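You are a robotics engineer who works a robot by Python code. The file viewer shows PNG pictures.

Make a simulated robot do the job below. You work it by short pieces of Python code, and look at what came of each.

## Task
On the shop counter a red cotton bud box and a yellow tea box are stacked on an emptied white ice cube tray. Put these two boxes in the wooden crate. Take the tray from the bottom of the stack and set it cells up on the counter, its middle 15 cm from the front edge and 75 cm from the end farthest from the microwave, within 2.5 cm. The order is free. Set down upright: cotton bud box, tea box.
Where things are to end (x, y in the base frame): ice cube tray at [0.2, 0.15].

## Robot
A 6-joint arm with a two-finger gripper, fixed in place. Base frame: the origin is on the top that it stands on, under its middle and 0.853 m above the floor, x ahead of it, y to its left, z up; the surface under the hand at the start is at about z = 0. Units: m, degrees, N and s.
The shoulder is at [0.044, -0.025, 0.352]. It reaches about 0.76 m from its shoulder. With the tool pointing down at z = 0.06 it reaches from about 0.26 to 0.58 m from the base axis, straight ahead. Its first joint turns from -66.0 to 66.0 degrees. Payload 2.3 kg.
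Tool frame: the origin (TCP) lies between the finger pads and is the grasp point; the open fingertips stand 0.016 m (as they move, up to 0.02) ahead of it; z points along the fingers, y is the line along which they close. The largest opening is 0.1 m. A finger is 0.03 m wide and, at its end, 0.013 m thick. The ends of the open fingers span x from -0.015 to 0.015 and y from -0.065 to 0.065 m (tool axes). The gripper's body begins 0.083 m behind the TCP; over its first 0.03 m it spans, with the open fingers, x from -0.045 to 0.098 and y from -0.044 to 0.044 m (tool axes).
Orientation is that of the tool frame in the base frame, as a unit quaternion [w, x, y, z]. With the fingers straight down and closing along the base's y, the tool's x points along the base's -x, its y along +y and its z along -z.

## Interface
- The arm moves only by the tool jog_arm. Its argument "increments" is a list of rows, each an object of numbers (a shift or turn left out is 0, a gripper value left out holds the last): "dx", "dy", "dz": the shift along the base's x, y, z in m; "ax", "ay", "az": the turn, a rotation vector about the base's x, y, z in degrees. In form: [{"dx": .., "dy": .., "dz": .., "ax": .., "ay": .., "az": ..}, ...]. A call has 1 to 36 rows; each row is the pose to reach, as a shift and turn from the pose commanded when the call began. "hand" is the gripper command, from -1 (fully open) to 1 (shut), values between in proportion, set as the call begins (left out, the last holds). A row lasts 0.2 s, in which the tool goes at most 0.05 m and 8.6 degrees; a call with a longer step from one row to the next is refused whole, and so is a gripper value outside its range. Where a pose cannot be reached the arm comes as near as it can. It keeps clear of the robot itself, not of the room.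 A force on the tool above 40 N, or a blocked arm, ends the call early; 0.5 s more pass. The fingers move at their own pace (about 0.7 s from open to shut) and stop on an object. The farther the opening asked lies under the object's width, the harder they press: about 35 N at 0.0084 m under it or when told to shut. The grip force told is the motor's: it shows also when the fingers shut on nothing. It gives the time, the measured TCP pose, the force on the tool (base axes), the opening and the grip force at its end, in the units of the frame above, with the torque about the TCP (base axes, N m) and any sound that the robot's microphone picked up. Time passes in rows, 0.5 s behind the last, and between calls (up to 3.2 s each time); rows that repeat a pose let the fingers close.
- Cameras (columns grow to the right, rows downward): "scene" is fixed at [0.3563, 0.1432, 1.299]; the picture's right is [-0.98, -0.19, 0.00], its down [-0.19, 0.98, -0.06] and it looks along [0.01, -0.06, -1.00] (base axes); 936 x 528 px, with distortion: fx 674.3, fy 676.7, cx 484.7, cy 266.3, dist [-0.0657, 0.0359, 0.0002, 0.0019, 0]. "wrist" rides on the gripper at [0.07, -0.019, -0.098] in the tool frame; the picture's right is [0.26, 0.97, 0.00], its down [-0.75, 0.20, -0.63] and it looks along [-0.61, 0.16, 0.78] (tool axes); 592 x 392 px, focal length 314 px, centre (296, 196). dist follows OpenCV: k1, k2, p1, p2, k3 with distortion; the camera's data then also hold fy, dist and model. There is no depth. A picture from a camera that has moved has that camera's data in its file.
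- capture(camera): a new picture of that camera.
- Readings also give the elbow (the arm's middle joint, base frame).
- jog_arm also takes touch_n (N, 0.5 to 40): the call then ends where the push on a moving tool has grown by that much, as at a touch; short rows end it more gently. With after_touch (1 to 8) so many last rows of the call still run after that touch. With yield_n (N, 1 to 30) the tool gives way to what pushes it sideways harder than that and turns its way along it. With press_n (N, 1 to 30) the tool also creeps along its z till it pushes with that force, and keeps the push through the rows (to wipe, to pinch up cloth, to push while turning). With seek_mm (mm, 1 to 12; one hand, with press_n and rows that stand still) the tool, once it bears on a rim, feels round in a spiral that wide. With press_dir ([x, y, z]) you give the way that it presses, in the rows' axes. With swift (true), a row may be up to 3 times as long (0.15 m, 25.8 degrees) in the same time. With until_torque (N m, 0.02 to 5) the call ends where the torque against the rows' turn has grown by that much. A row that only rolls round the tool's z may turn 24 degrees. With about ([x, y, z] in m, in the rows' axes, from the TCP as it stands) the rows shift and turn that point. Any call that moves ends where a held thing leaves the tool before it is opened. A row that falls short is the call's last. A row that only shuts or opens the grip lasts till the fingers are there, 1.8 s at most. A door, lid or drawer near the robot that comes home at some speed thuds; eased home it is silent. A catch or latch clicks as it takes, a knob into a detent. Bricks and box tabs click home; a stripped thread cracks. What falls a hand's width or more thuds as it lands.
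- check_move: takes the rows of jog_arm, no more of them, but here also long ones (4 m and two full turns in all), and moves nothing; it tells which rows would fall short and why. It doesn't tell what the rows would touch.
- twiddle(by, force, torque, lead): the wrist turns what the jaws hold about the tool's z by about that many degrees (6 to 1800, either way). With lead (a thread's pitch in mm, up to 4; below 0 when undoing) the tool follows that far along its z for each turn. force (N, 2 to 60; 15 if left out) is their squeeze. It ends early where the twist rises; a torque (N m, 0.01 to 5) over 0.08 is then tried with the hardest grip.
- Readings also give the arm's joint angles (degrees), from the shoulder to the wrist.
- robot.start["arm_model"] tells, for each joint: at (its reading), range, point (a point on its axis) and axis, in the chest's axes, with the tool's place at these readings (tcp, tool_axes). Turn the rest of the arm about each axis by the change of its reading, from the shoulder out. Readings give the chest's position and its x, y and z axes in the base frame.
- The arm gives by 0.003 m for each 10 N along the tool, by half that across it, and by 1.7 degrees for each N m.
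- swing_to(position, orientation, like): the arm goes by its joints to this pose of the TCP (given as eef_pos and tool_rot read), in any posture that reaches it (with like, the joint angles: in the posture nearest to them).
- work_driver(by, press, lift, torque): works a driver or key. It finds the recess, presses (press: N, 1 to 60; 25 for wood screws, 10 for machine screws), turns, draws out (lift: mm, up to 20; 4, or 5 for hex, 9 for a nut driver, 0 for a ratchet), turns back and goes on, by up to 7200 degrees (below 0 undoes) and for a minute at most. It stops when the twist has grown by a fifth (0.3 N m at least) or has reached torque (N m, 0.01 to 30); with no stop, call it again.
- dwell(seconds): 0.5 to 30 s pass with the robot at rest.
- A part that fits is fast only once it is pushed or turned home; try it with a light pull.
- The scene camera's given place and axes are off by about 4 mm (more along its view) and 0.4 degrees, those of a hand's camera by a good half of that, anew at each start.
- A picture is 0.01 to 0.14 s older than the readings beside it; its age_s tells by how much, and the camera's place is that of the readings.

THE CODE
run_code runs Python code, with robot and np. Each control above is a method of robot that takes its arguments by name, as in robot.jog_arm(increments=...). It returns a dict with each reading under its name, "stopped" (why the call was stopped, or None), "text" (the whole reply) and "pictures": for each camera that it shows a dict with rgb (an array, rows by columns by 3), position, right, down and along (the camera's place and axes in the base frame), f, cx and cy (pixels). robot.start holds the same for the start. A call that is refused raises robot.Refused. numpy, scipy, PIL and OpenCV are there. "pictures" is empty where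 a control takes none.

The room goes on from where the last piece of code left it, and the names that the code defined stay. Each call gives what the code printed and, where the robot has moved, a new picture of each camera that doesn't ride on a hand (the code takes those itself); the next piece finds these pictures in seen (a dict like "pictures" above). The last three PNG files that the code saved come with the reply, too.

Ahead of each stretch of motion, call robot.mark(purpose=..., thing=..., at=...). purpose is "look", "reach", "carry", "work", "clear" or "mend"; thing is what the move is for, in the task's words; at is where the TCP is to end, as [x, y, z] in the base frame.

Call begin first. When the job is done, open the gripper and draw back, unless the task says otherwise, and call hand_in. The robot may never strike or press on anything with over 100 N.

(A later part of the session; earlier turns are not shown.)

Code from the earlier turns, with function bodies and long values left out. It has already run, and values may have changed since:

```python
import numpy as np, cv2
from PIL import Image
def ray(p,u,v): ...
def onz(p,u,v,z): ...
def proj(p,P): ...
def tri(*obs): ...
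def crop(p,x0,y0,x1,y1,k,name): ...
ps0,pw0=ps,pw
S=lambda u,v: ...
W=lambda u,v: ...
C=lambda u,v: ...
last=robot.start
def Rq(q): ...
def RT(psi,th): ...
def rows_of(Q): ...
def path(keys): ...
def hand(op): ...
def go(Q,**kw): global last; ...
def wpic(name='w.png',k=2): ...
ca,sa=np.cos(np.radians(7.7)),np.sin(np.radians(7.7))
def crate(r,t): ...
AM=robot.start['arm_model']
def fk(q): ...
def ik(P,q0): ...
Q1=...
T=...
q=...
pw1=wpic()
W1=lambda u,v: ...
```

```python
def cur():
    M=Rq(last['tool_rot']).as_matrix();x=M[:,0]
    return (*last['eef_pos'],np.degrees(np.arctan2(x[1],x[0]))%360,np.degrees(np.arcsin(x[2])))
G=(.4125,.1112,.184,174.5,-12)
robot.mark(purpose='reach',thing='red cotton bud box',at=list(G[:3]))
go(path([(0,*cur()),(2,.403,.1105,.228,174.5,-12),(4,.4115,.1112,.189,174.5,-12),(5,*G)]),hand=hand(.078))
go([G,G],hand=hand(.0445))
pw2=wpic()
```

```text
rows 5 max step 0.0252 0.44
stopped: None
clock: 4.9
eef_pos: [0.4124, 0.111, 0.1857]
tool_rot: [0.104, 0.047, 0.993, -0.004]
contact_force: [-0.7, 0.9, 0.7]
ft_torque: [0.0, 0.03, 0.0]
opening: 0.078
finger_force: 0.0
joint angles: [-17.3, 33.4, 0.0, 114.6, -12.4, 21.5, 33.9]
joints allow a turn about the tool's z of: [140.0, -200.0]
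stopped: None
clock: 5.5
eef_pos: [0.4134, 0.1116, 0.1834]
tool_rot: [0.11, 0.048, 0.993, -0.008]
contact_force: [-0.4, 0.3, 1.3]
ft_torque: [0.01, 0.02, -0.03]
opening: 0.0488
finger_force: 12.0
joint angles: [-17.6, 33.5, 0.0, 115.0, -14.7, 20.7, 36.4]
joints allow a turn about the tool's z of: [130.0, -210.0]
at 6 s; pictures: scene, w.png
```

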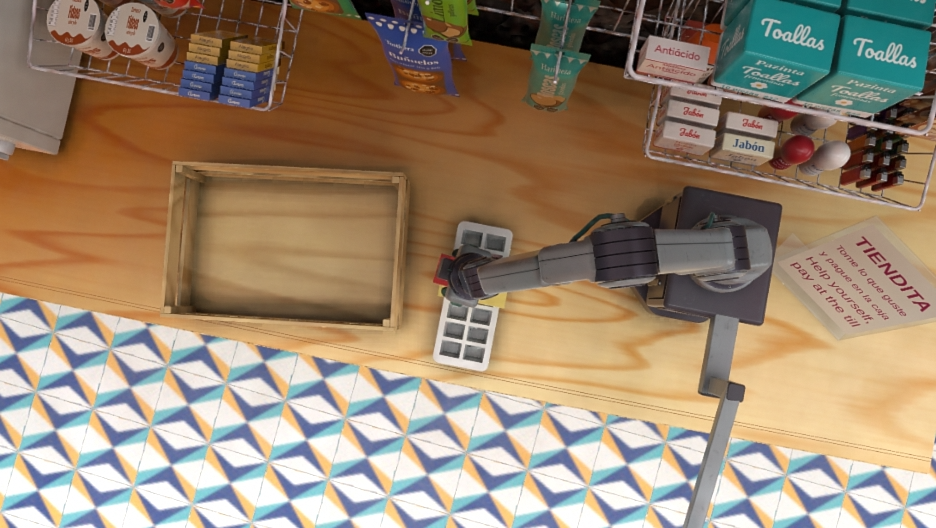

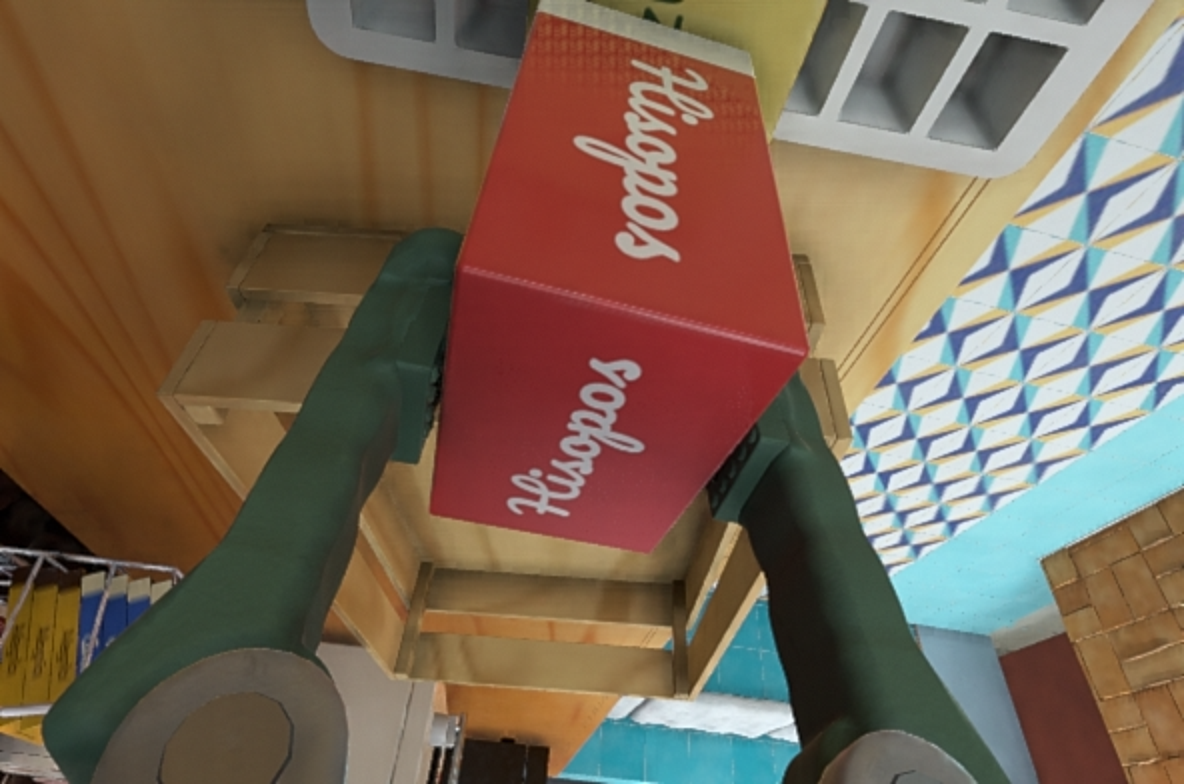

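```python
W2=lambda u,v:(pw2,u/2,v/2)
for n,a,b in [('+-',(513,301),(430,514)),('--',(555,96),(457,265)),('-+',(742,149),(808,353)),('++',(657,331),(650,553)),('cell',(912,96),(997,151)),('crate -+',(806,317),(852,444))]:
    print(n,*tri(W1(*a),W2(*b)))
print('crate --',*tri((pw0,320,180.3),W2(160,394)))
for z in (.2,.203): print(z,onz(*W2(457,265),z),onz(*W2(808,353),z))
for z in (.1,.105,.11,.115): print(z,onz(*W2(750,53),z))
print(onz(*W2(267,224),0),onz(*W2(806,255),0))
for z in (.11,.115,.12): print(z,onz(*W2(160,394),z),onz(*W2(852,444),z))
print(cur())
```

```text
+- [0.4447 0.0833 0.2037] [0.0003, 0.0003]
-- [0.3745 0.0899 0.2048] [0.0003, 0.0003]
-+ [0.381  0.1387 0.2032] [0.0007, 0.0007]
++ [0.4482 0.132  0.2044] [0.0008, 0.0008]
cell [0.427  0.262  0.0315] [0.0001, 0.0001]
crate -+ [0.5001 0.2208 0.1259] [0.0005, 0.0005]
crate -- [ 0.5456 -0.0486  0.1171] [0.0003, 0.0003]
0.2 [0.3786 0.0886 0.2   ] [0.3845 0.1401 0.2   ]
0.203 [0.3759 0.0892 0.203 ] [0.3816 0.1383 0.203 ]
0.1 [0.3839 0.1409 0.1   ]
0.105 [0.382  0.1398 0.105 ]
0.11 [0.3801 0.1386 0.11  ]
0.115 [0.3782 0.1374 0.115 ]
[ 0.549  -0.0516  0.    ] [0.5112 0.2272 0.    ]
0.11 [ 0.5559 -0.0558  0.11  ] [0.5209 0.2341 0.11  ]
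0.115 [ 0.5483 -0.0507  0.115 ] [0.5144 0.2298 0.115 ]
0.12 [ 0.5407 -0.0456  0.12  ] [0.508  0.2255 0.12  ]
(0.4134, 0.1116, 0.1834, np.float64(174.4998209203401), np.float64(-12.65704143725851))
at 6 s; pictures: none, as the robot has not moved
```

```python
cmd=[np.array(last['eef_pos']),Rq(last['tool_rot'])]
def rows_of(Q):
    p0,R0=cmd;out=[]
    for q in Q:
        d=np.array(q[:3])-p0;a=np.degrees((RT(q[3],q[4])*R0.inv()).as_rotvec())
        out.append(dict(zip(('dx','dy','dz','ax','ay','az'),map(float,(*d,*a)))))
    return out
def go(Q,**kw):
    global last,cmd
    last=robot.jog_arm(increments=rows_of(Q),**kw)
    cmd=[np.array(last['eef_pos']),Rq(last['tool_rot'])] if last['stopped'] else [np.array(Q[-1][:3]),RT(*Q[-1][3:])]
    print('stopped:',last['stopped']);print('\n'.join(l for l in last['text'].split('\n') if not l.startswith(('chest','elbow','joints allow'))))
    return last
def grip(op,n=1):
    global last
    last=robot.jog_arm(increments=[{'dx':0.0}]*n,hand=hand(op))
    print('grip',last['stopped'],last['eef_pos'],last['opening'],last['finger_force'],last['contact_force'])
PR=crate(.61,-.042);th=-12.4
robot.mark(purpose='carry',thing='red cotton bud box',at=[*PR,.085])
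Q=path([(0,*cur()),(2,.420,.110,.222,175,th),(5,.505,.078,.242,181,th),(8,*(PR+[-.008,.003]),.222,187,th),(10,*PR,.17,187.7,th),(13,*PR,.104,187.7,th),(14,*PR,.098,187.7,th)])
print(robot.check_move(increments=rows_of(Q))['text'])
go(Q)
if not last['stopped']:
    go([(*PR,z,187.7,th) for z in np.arange(.095,.069,-.003)],touch_n=3)
pw3=wpic()
```

```text
rows 14 max step 0.0416 2.35
every row is in reach
stopped: None
clock: 8.7
eef_pos: [0.6096, 0.0408, 0.0979]
tool_rot: [0.103, -0.068, 0.992, 0.006]
contact_force: [1.2, 0.8, -1.0]
ft_torque: [0.01, -0.02, 0.0]
opening: 0.0488
finger_force: 14.0
joint angles: [-3.5, 74.9, 0.0, 44.8, 1.1, 48.5, -5.0]
stopped: stopped in row 6: the force on the tool changed by as much as was asked; the commanded pose now lies on the row's line, as far along as the tool got
clock: 10.5
eef_pos: [0.6087, 0.0407, 0.0857]
tool_rot: [0.103, -0.068, 0.992, 0.006]
contact_force: [-0.8, 0.4, -0.3]
ft_torque: [0.04, 0.02, 0.01]
opening: 0.0488
finger_force: 13.5
joint angles: [-3.5, 76.4, 0.0, 44.5, 1.1, 47.3, -5.0]
stopped in row 6: the force on the tool changed by as much as was asked; the commanded pose now lies on the row's line, as far along as the tool got
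at 10 s; pictures: scene, w.png
```

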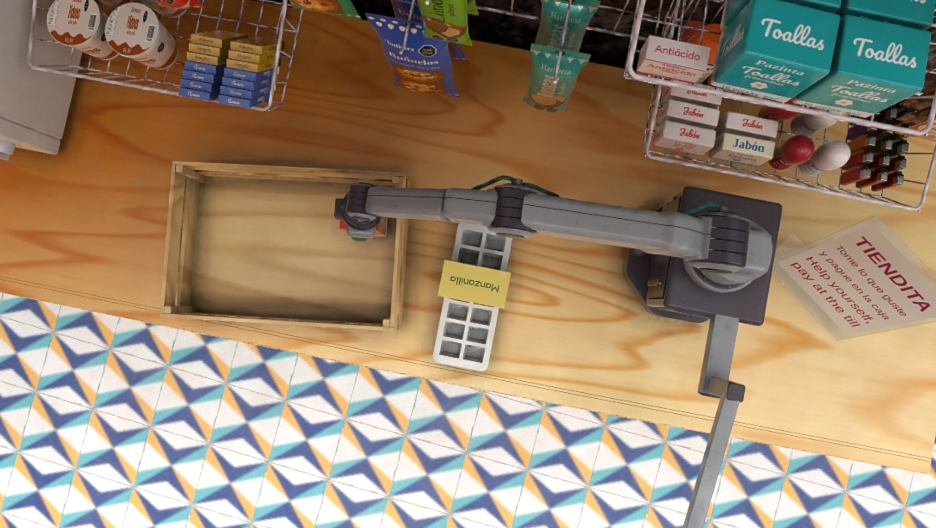

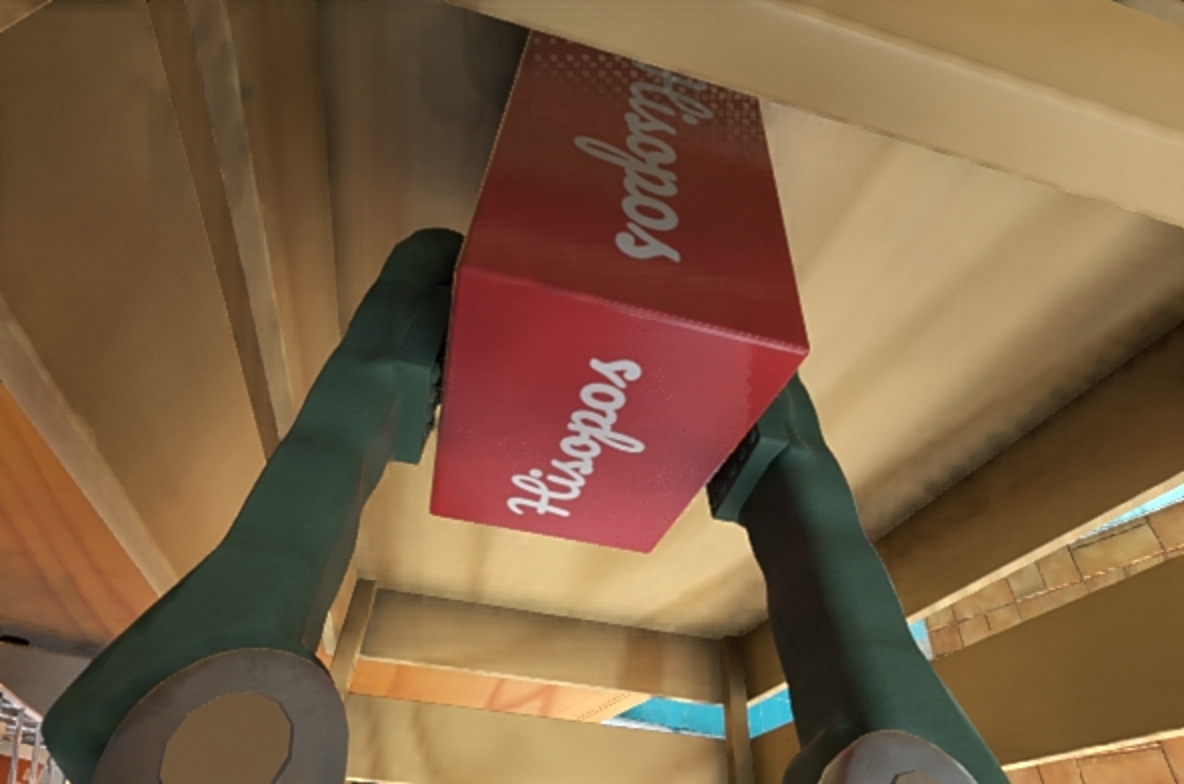

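```python
robot.mark(purpose='clear',thing='red cotton bud box',at=[.592,.04,.17])
grip(.074,2)
c=cur()
go(path([(0,*c),(2,c[0]-.008,c[1]-.001,.135,187.7,-12),(3,c[0]-.017,c[1],.168,187.5,-11.5)]))
pw4=wpic('a.png')
if not last['stopped']:
    robot.mark(purpose='reach',thing='yellow tea box',at=[.371,.12,.091])
    go(path([(0,*cur()),(2,.535,.062,.195,185.5,-10),(6,.385,.114,.19,180.5,-7.5),(8,.361,.12,.165,180,-7.5)]),hand=hand(.092))
    pw5=wpic()
```

```text
grip None [0.6086, 0.0406, 0.0856] 0.0736 0.1 [-0.8, -0.5, 0.3]
rows 3 max step 0.0342 0.54
stopped: None
clock: 12.3
eef_pos: [0.5918, 0.0401, 0.167]
tool_rot: [0.102, -0.064, 0.993, 0.01]
contact_force: [-0.1, 0.4, 0.2]
ft_torque: [-0.01, 0.0, -0.01]
opening: 0.0736
finger_force: 0.1
joint angles: [-3.4, 61.7, 0.0, 57.0, 1.5, 49.5, -4.9]
rows 8 max step 0.0469 1.73
stopped: None
clock: 14.2
eef_pos: [0.361, 0.1206, 0.1642]
tool_rot: [0.068, -0.002, 0.998, 0.003]
contact_force: [-0.1, 0.0, 0.4]
ft_torque: [-0.01, 0.01, 0.02]
opening: 0.0923
finger_force: 0.0
joint angles: [-19.7, 32.8, 0.0, 123.8, -8.3, 16.1, 27.3]
at 14 s; pictures: scene, a.png, w.png
```

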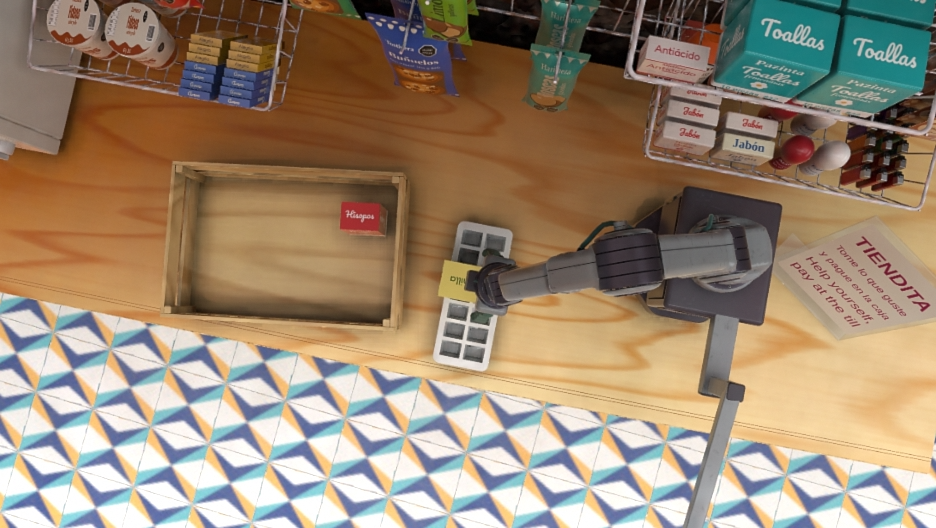

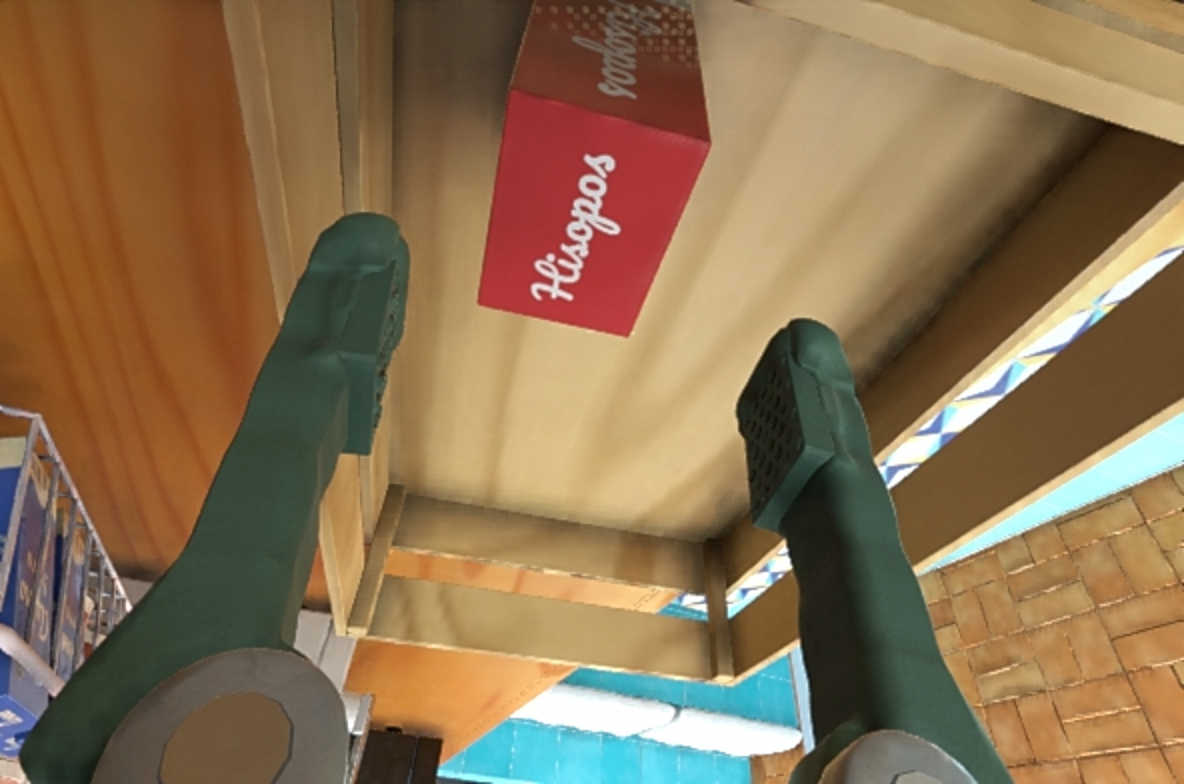

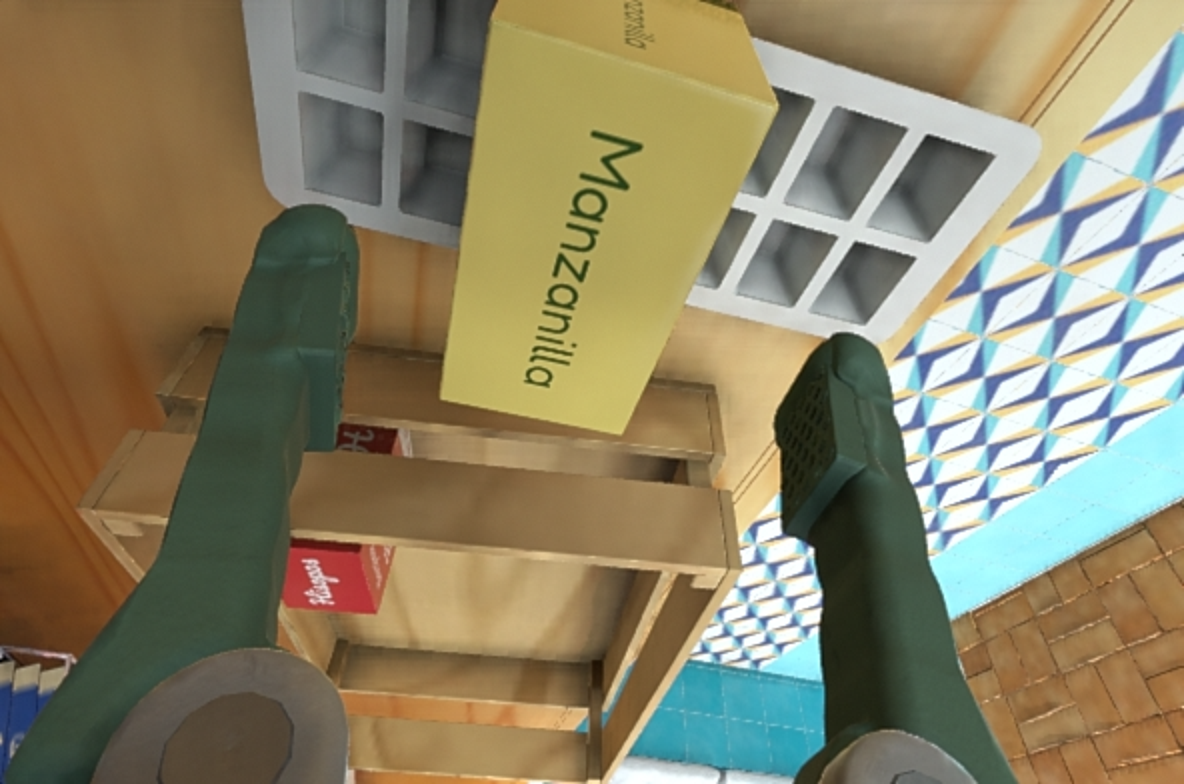

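```python
W5=lambda u,v:(pw5,u/2,v/2)
print('y --',*tri(W(668,243),W5(491,17)));print('y -+',*tri(W(920,318),W5(779,105)))
print('cell -+',*tri(W(1103,380),W5(994,154)));print('cell +-',*tri(W(153,443),W5(305,189)))
for z in (.105,.11): print(z,[onz(*W5(*b),z)[:2] for b in [(440,399),(491,17),(779,105),(622,435)]])
print('crate -+',*tri(W1(806,317),W5(742,570)));print('crate --',*tri((pw0,320,180.3),W5(78,508)))
print(onz(*W5(204,327),0),onz(*W5(715,385),0))
for z in (.11,.115,.12):
    a=onz(*W5(78,508),z);b=onz(*W5(742,570),z)
    c=onz(pw3,900/2,137/2,z);d=onz(pw3,900/2,45/2,z)
    print(z,a,b,[round(p[0]*ca+p[1]*sa,4) for p in (a,b,c,d)])
for b in [(994,154),(927,134),(866,226),(929,242),(916,257),(854,240),(809,311),(907,127),(836,106),(785,204),(849,221),(299,91),(384,113),(382,206),(305,189)]: print(b,onz(*W5(*b),.033))
```

```text
y -- [0.3251 0.0862 0.1101] [0.0002, 0.0002]
y -+ [0.3248 0.1492 0.1122] [0.0005, 0.0005]
cell -+ [0.3401 0.2457 0.0513] [0.0011, 0.0011]
cell +- [0.4242 0.0205 0.0384] [0.0007, 0.0007]
0.105 [array([0.4491, 0.0857]), array([0.3264, 0.0857]), array([0.3267, 0.1515]), array([0.4493, 0.1518])]
0.11 [array([0.4433, 0.0862]), array([0.3248, 0.0861]), array([0.3251, 0.1498]), array([0.4435, 0.15  ])]
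crate -+ [0.5067 0.2246 0.1181] [0.0008, 0.0008]
crate -- [ 0.5449 -0.0491  0.1174] [0.0008, 0.0008]
[ 0.5497 -0.0524  0.    ] [0.5125 0.2269 0.    ]
0.11 [ 0.5581 -0.0572  0.11  ] [0.5207 0.2313 0.11  ] [np.float64(0.5454), np.float64(0.547), np.float64(0.5427), np.float64(0.5358)]
0.115 [ 0.5483 -0.0517  0.115 ] [0.5122 0.2267 0.115 ] [np.float64(0.5364), np.float64(0.5379), np.float64(0.5407), np.float64(0.5345)]
0.12 [ 0.5384 -0.0461  0.12  ] [0.5037 0.222  0.12  ] [np.float64(0.5274), np.float64(0.5289), np.float64(0.5388), np.float64(0.5331)]
(994, 154) [0.3448 0.2578 0.033 ]
(927, 134) [0.3449 0.2308 0.033 ]
(866, 226) [0.3826 0.231  0.033 ]
(929, 242) [0.3822 0.2588 0.033 ]
(916, 257) [0.3897 0.2582 0.033 ]
(854, 240) [0.3895 0.23   0.033 ]
(809, 311) [0.4269 0.231  0.033 ]
(907, 127) [0.3446 0.2227 0.033 ]
(836, 106) [0.3448 0.1956 0.033 ]
(785, 204) [0.3827 0.1965 0.033 ]
(849, 221) [0.3825 0.2235 0.033 ]
(299, 91) [0.3893 0.0187 0.033 ]
(384, 113) [0.389  0.0471 0.033 ]
(382, 206) [0.4263 0.0472 0.033 ]
(305, 189) [0.427  0.0183 0.033 ]
at 14 s; pictures: none, as the robot has not moved
```

```python
G=(.372,.118,.093,180,-6.5)
robot.mark(purpose='reach',thing='yellow tea box',at=list(G[:3]))
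go(path([(0,*cur()),(2,.368,.1183,.122,180,-6.6),(4,.3717,.118,.096,180,-6.5),(5,*G)]))
if not last['stopped']: grip(.058,2)
pw6=wpic();print(cur())
```

```text
rows 5 max step 0.0237 0.81
stopped: None
clock: 15.4
eef_pos: [0.3724, 0.1175, 0.0923]
tool_rot: [0.06, -0.002, 0.998, 0.001]
contact_force: [-0.2, 0.3, 0.6]
ft_torque: [0.01, 0.01, -0.02]
opening: 0.0923
finger_force: 0.0
joint angles: [-18.6, 47.2, 0.0, 119.9, -18.0, 6.5, 36.1]
grip None [0.3726, 0.1175, 0.0923] 0.0632 16.1 [0.7, 0.4, -0.4]
(0.3726, 0.1175, 0.0923, np.float64(180.2238141074442), np.float64(-6.537903911632203))
at 17 s; pictures: scene, w.png
```

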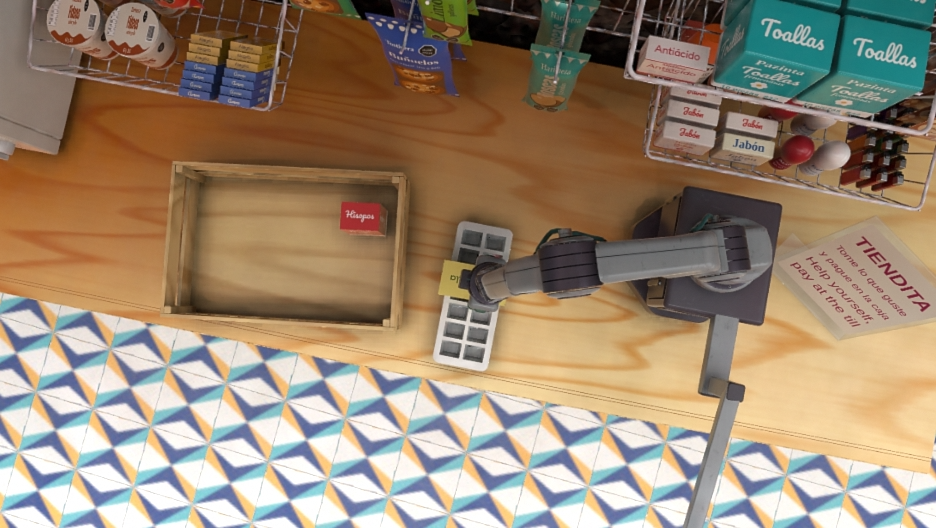

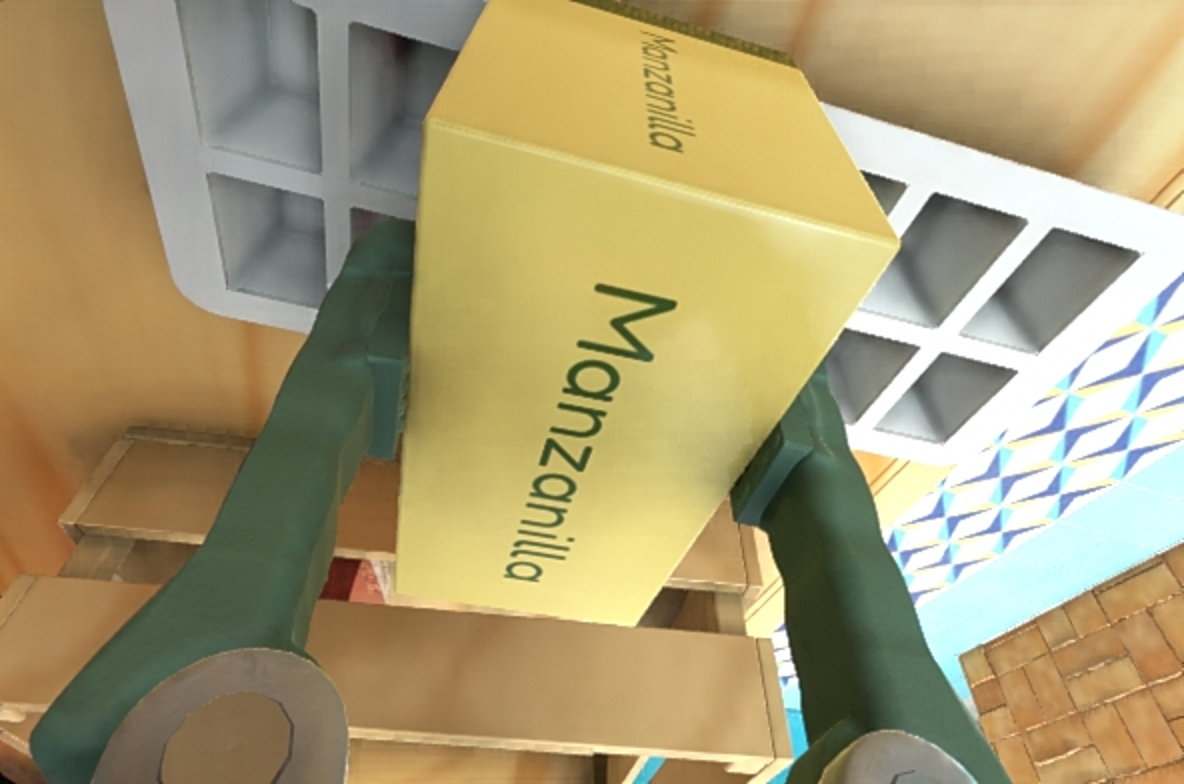

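```python
PY=crate(.603,.066);th=-6.8
robot.mark(purpose='carry',thing='yellow tea box',at=[*PY,.066])
Q=path([(0,*G),(2,.376,.118,.150,180,-6.5),(4,.408,.121,.205,181,-6.5),(7,.525,.136,.215,185.5,th),(10,*(PY-[.003,.0005]),.196,187.7,th),(12,*PY,.145,187.7,th),(15,*PY,.085,187.7,th),(16,*PY,.079,187.7,th)])
r=robot.check_move(increments=rows_of(list(Q)+[(*PY,.058,187.7,th)]))['text'];print(r)
if 'every row' in r:
    go(Q)
    if not last['stopped']:
        go([(*PY,z,187.7,th) for z in np.arange(.076,.054,-.003)],touch_n=3)
pw7=wpic()
```

```text
rows 16 max step 0.046 1.79
every row is in reach
stopped: None
clock: 20.2
eef_pos: [0.5882, 0.1454, 0.0782]
tool_rot: [0.06, -0.066, 0.996, 0.006]
contact_force: [0.1, 0.2, 0.1]
ft_torque: [-0.02, 0.0, 0.01]
opening: 0.0632
finger_force: 16.2
joint angles: [-14.1, 83.0, 0.0, 30.3, -0.6, 59.8, 6.8]
stopped: stopped in row 6: the force on the tool changed by as much as was asked; the commanded pose now lies on the row's line, as far along as the tool got
clock: 21.8
eef_pos: [0.5882, 0.1459, 0.0684]
tool_rot: [0.06, -0.065, 0.996, 0.006]
contact_force: [0.3, -0.8, 0.1]
ft_torque: [-0.03, 0.08, 0.0]
opening: 0.0632
finger_force: 16.2
joint angles: [-14.1, 84.8, 0.0, 28.7, -0.6, 59.7, 6.8]
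stopped in row 6: the force on the tool changed by as much as was asked; the commanded pose now lies on the row's line, as far along as the tool got
at 22 s; pictures: scene, w.png
```

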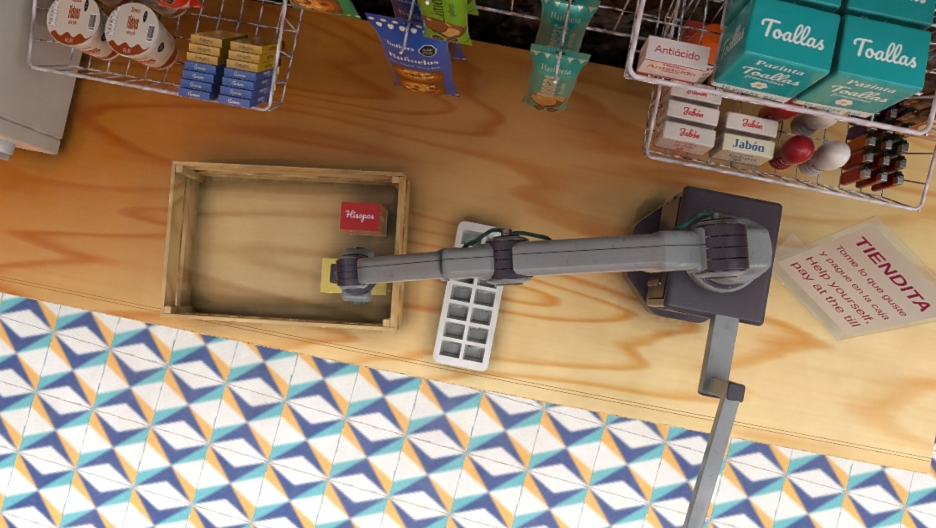

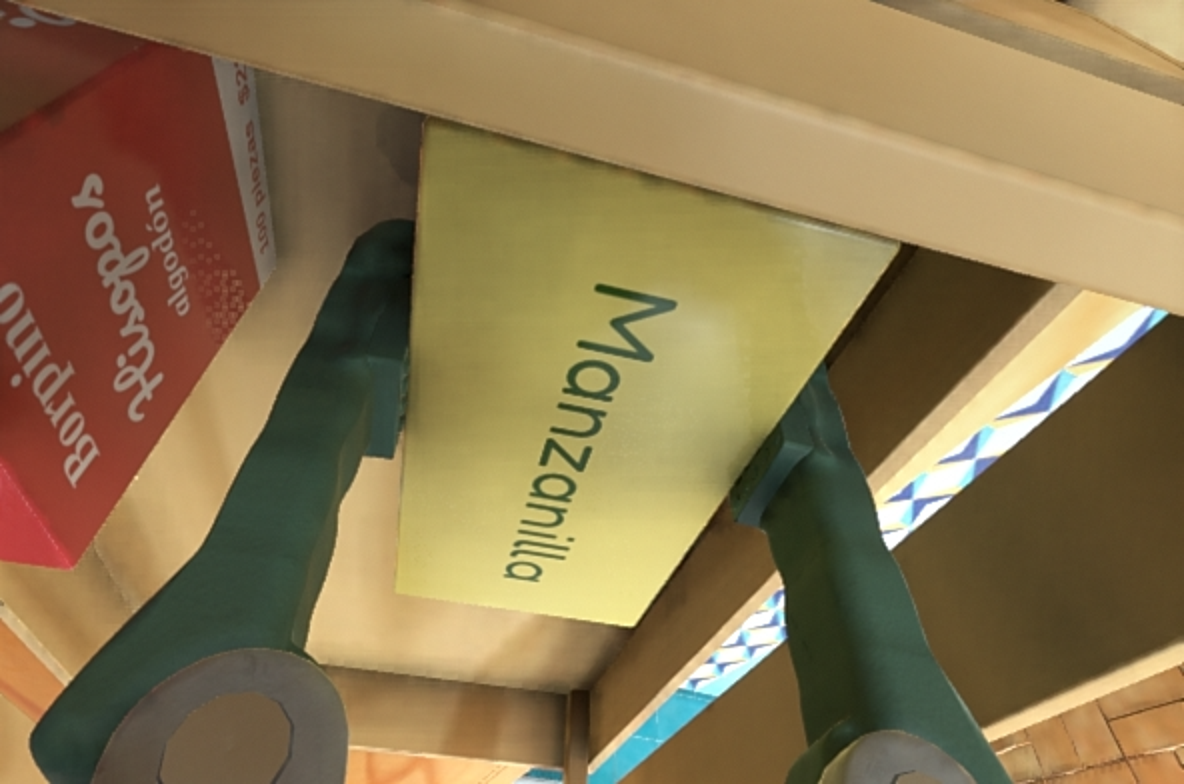

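```python
robot.mark(purpose='clear',thing='yellow tea box',at=[.578,.145,.162])
grip(.083,2)
c=cur()
go(path([(0,*c),(2,c[0]-.005,c[1]-.0005,.125,187.7,-6.8),(3,c[0]-.011,c[1]-.001,.162,187.4,-6.5)]))
pw8=wpic('a.png')
if not last['stopped']:
    robot.mark(purpose='reach',thing='white ice cube tray',at=[.408,.138,.035])
    go(path([(0,*cur()),(2,.515,.142,.178,185,-4),(5,.425,.139,.14,181,-.5),(7,.408,.138,.092,180,0),(8,.408,.138,.083,180,0)]),hand=hand(.054))
    pw9=wpic()
```

```text
grip None [0.5882, 0.1459, 0.0683] 0.0826 0.0 [0.3, 0.5, 0.1]
rows 3 max step 0.0375 0.42
stopped: None
clock: 23.6
eef_pos: [0.5772, 0.1447, 0.1623]
tool_rot: [0.056, -0.066, 0.996, 0.005]
contact_force: [0.1, -0.4, -0.3]
ft_torque: [-0.01, 0.02, 0.0]
opening: 0.0826
finger_force: 0.1
joint angles: [-14.2, 68.6, 0.0, 42.7, -0.6, 62.3, 6.9]
rows 8 max step 0.0367 1.99
stopped: None
clock: 25.6
eef_pos: [0.409, 0.1395, 0.0839]
tool_rot: [0.001, -0.004, 1.0, -0.002]
contact_force: [0.9, 0.2, -0.3]
ft_torque: [-0.01, 0.0, -0.01]
opening: 0.054
finger_force: 0.1
joint angles: [-18.7, 54.0, 0.0, 101.2, -0.4, 24.7, 18.6]
at 26 s; pictures: scene, a.png, w.png
```

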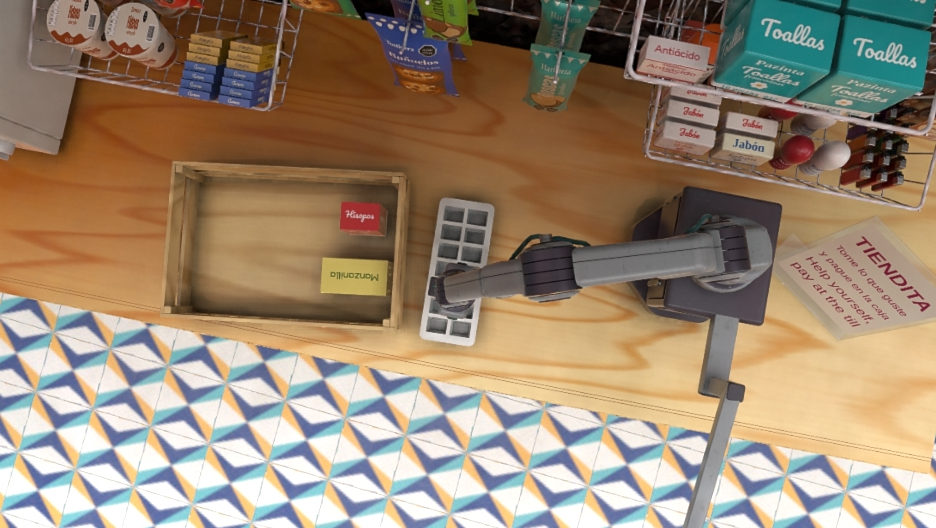

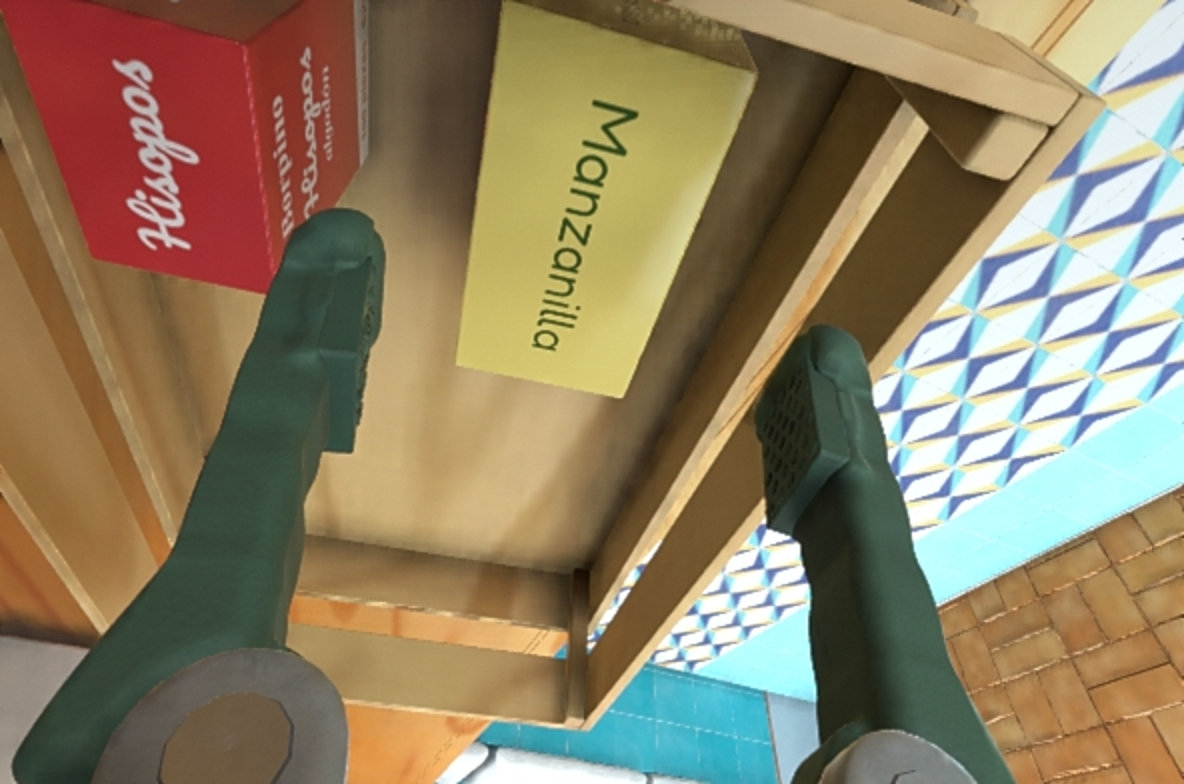

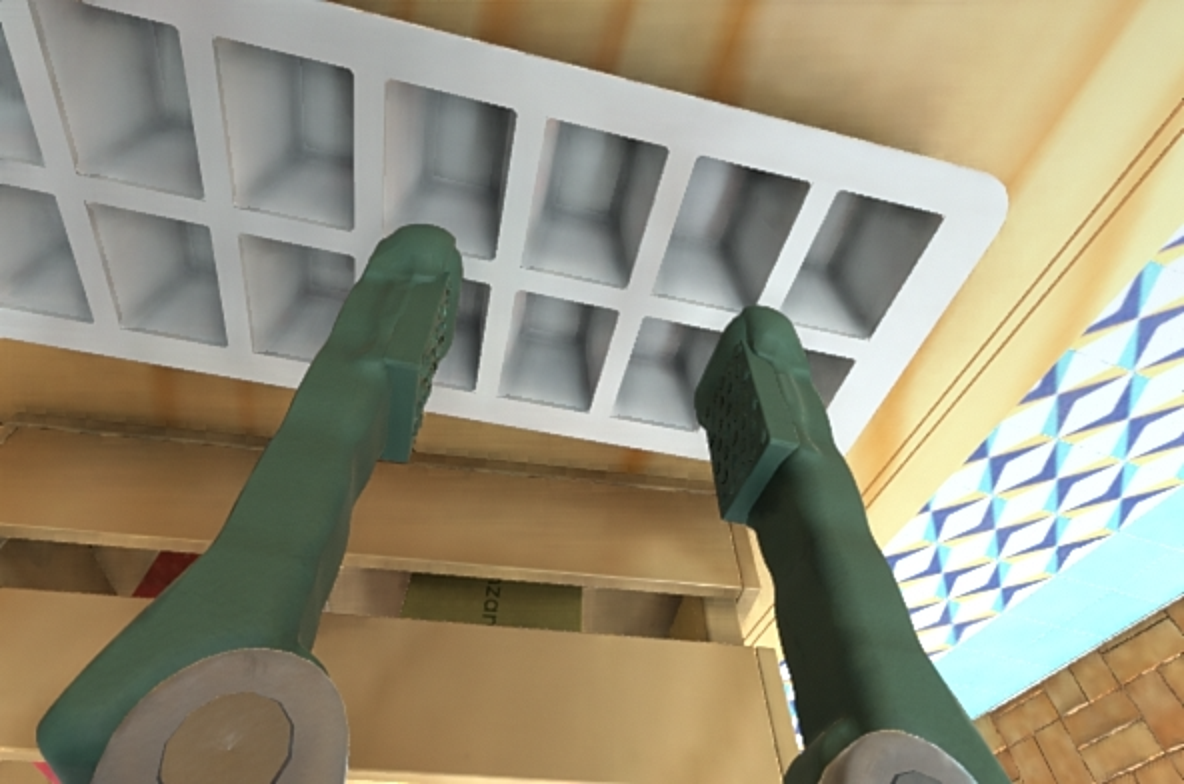

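```python
ps9=robot.capture(camera='scene')['pictures']['scene']
pw9b=wpic()
print('wrist change',np.abs(cv2.blur(pw9b['rgb'],(5,5)).astype(int)-cv2.blur(pw9['rgb'],(5,5))).max())
d=np.abs(cv2.GaussianBlur(ps9['rgb'],(3,3),0).astype(int)-cv2.GaussianBlur(ps0['rgb'],(3,3),0)).max(2)
Image.fromarray(np.clip(d*3,0,255).astype('uint8')).save('d.png')
W9=lambda u,v:(pw9,u/2,v/2)
for z in (.030,.033,.036):
  print(z)
  for cell in [[(215,36),(353,70),(354,231),(234,206)],[(386,79),(517,110),(495,261)],[(548,118),(669,148),(626,289),(522,267)],[(838,190),(945,216),(869,339)],[(86,202),(210,225),(227,347),(121,328)],[(240,233),(355,256),(253,351)],[(490,283),(474,391)],[(516,290),(619,310),(589,412),(497,396)],[(643,316),(611,417)]]:
    print([onz(*W9(*b),z)[:2] for b in cell])
  print('edges',[onz(*W9(*b),z)[:2] for b in [(335,2),(970,166),(2,338),(700,459)]])
crop(ps9,400,185,520,360,6,'a.png')
```

```text
wrist change 15
0.03
[array([0.3839, 0.048 ]), array([0.3828, 0.0763]), array([0.421 , 0.0778]), array([0.4222, 0.0489])]
[array([0.3827, 0.0833]), array([0.3814, 0.1122]), array([0.4198, 0.1139])]
[array([0.3812, 0.1193]), array([0.3801, 0.148 ]), array([0.4185, 0.1495]), array([0.4196, 0.121 ])]
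[array([0.3786, 0.191 ]), array([0.3774, 0.22  ]), array([0.4154, 0.2215])]
[array([0.4309, 0.0136]), array([0.4292, 0.0426]), array([0.468 , 0.0434]), array([0.4691, 0.0149])]
[array([0.4294, 0.0498]), array([0.4281, 0.0783]), array([0.4674, 0.0507])]
[array([0.4266, 0.1137]), array([0.465 , 0.1152])]
[array([0.4268, 0.1208]), array([0.4254, 0.1496]), array([0.4638, 0.1515]), array([0.4651, 0.1224])]
[array([0.4254, 0.1567]), array([0.4639, 0.1587])]
edges [array([0.3708, 0.0723]), array([0.365 , 0.2181]), array([ 0.4821, -0.0189]), array([0.4739, 0.1929])]
0.033
[array([0.383 , 0.0494]), array([0.3819, 0.0771]), array([0.4194, 0.0786]), array([0.4205, 0.0503])]
[array([0.3818, 0.084 ]), array([0.3805, 0.1123]), array([0.4181, 0.1139])]
[array([0.3803, 0.1193]), array([0.3793, 0.1474]), array([0.4169, 0.1489]), array([0.4179, 0.121 ])]
[array([0.3778, 0.1895]), array([0.3766, 0.218 ]), array([0.4139, 0.2195])]
[array([0.4291, 0.0157]), array([0.4273, 0.0441]), array([0.4654, 0.0449]), array([0.4665, 0.017 ])]
[array([0.4276, 0.0511]), array([0.4263, 0.0791]), array([0.4648, 0.052 ])]
[array([0.4248, 0.1138]), array([0.4625, 0.1153])]
[array([0.425 , 0.1208]), array([0.4236, 0.149 ]), array([0.4612, 0.1508]), array([0.4626, 0.1223])]
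[array([0.4237, 0.1559]), array([0.4614, 0.1579])]
edges [array([0.3701, 0.0732]), array([0.3645, 0.2161]), array([ 0.4792, -0.0161]), array([0.4712, 0.1914])]
0.036
[array([0.382 , 0.0509]), array([0.381, 0.078]), array([0.4177, 0.0794]), array([0.4189, 0.0517])]
[array([0.3809, 0.0847]), array([0.3796, 0.1124]), array([0.4165, 0.114 ])]
[array([0.3794, 0.1192]), array([0.3784, 0.1468]), array([0.4153, 0.1483]), array([0.4163, 0.1209])]
[array([0.377, 0.188]), array([0.3758, 0.2159]), array([0.4123, 0.2174])]
[array([0.4272, 0.0178]), array([0.4255, 0.0456]), array([0.4628, 0.0464]), array([0.4638, 0.0191])]
[array([0.4257, 0.0525]), array([0.4245, 0.0799]), array([0.4622, 0.0534])]
[array([0.423 , 0.1139]), array([0.4599, 0.1153])]
[array([0.4233, 0.1207]), array([0.4219, 0.1484]), array([0.4587, 0.1501]), array([0.46  , 0.1222])]
[array([0.4219, 0.1551]), array([0.4589, 0.1571])]
edges [array([0.3695, 0.0742]), array([0.3639, 0.2141]), array([ 0.4763, -0.0134]), array([0.4685, 0.1899])]
at 26 s; pictures: w.png, d.png, a.png
```

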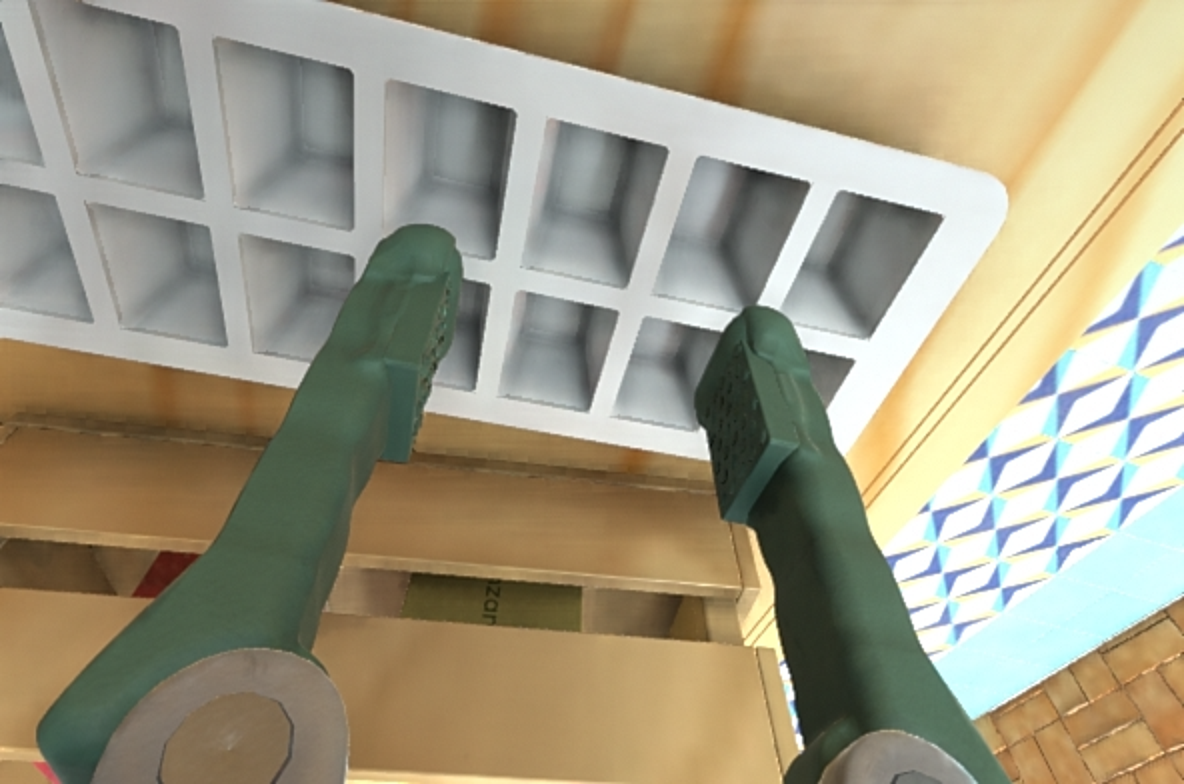

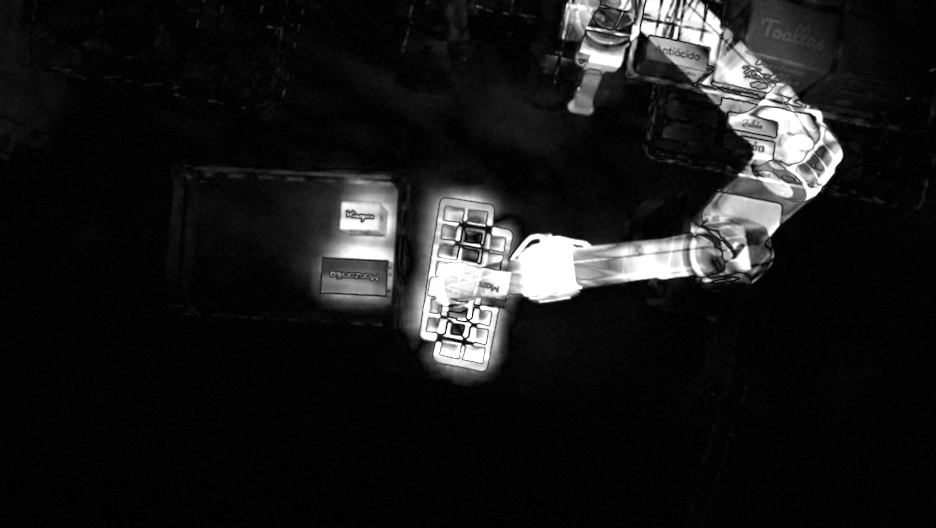

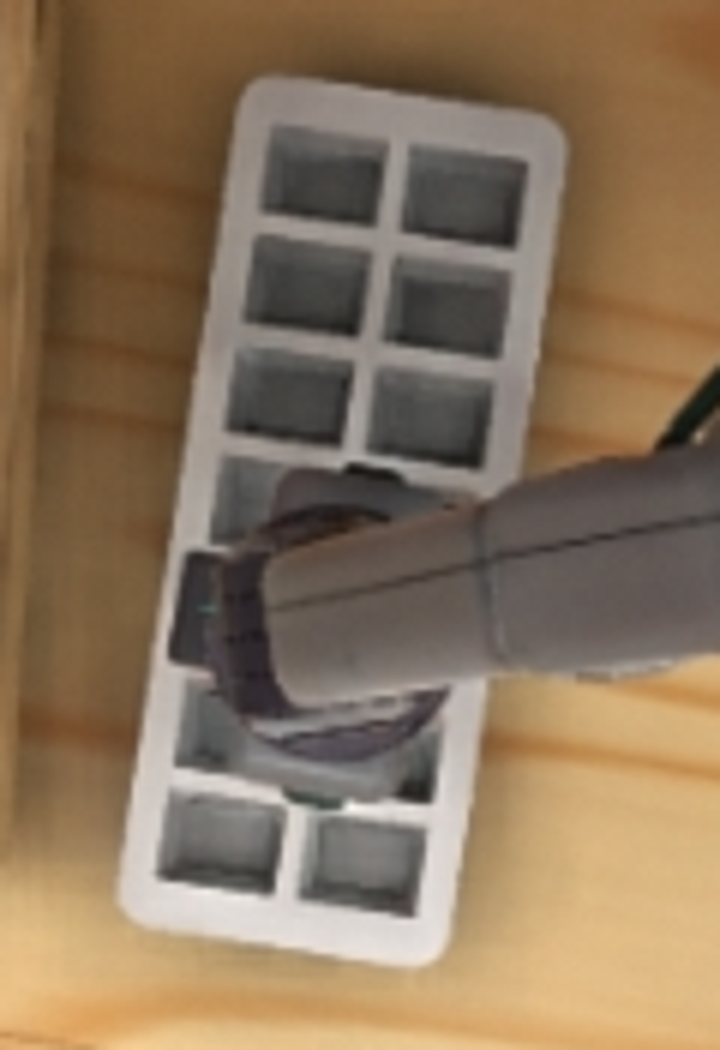

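```python
G=(.4445,.1005,.034,182.2,0)
robot.mark(purpose='reach',thing='white ice cube tray',at=list(G[:3]))
go(path([(0,*cur()),(2,.436,.110,.074,181.7,0),(3,.4435,.1015,.066,182.2,0),(4,.4445,.1005,.060,182.2,0)]))
pw10=wpic()
im=np.array(Image.open('w.png'))
c2,s2=np.cos(np.radians(2.2)),np.sin(np.radians(2.2))
for j in range(-3,4):
  for i in (0,-1):
    P=[(G[0]+(a+i*.0447)*c2-(b+j*.0352)*s2,G[1]+(a+i*.0447)*s2+(b+j*.0352)*c2,.033) for a,b in [(-.0188,-.014),(.0188,-.014),(.0188,.014),(-.0188,.014)]]
    cv2.polylines(im,[np.round(np.array([proj(pw10,p) for p in P])*2).astype(np.int32)],True,(255,0,0),1)
Image.fromarray(im).save('w.png')
```

```text
rows 4 max step 0.0233 0.66
stopped: None
clock: 26.7
eef_pos: [0.4449, 0.0995, 0.0592]
tool_rot: [-0.001, -0.019, 1.0, 0.0]
contact_force: [0.2, 0.5, -1.1]
ft_torque: [-0.01, 0.01, 0.01]
opening: 0.054
finger_force: 0.0
joint angles: [-12.7, 60.4, 0.0, 92.1, 0.0, 27.6, 10.5]
at 27 s; pictures: scene, w.png
```

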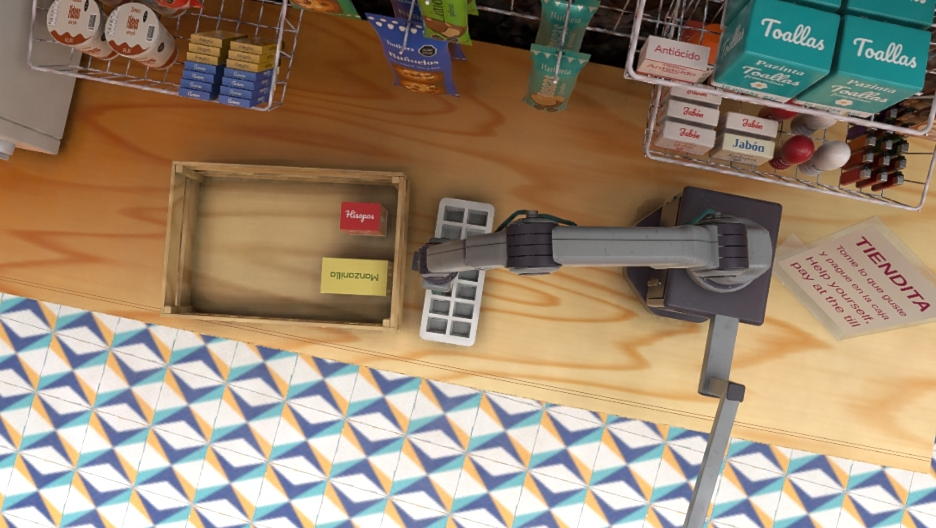

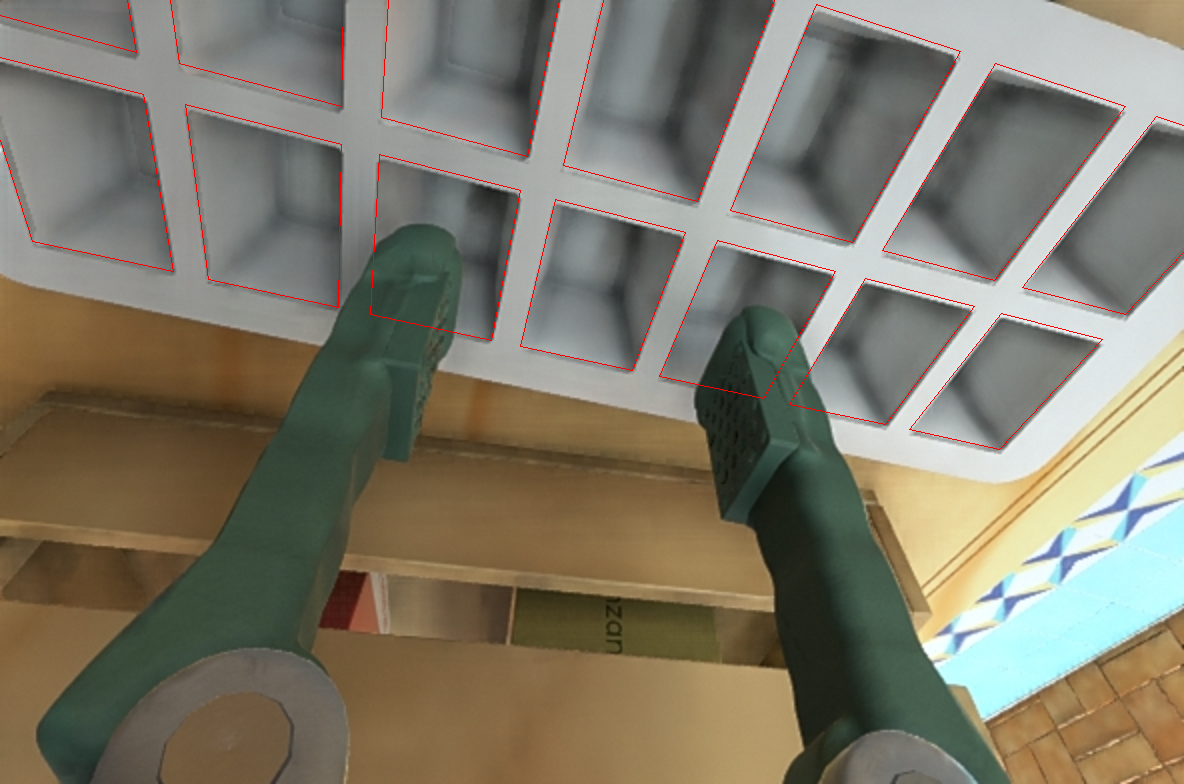

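```python
go([(.4455,.1005,z,182.2,0) for z in np.linspace(.055,.031,6)],touch_n=3)
pw11=wpic()
```

```text
stopped: None
clock: 28.3
eef_pos: [0.4446, 0.1008, 0.0299]
tool_rot: [0.0, -0.019, 1.0, 0.0]
contact_force: [0.8, 0.0, 1.0]
ft_torque: [-0.01, 0.0, 0.02]
opening: 0.054
finger_force: 0.1
joint angles: [-12.8, 65.2, 0.0, 89.7, 0.0, 25.1, 10.6]
at 28 s; pictures: scene, w.png
```

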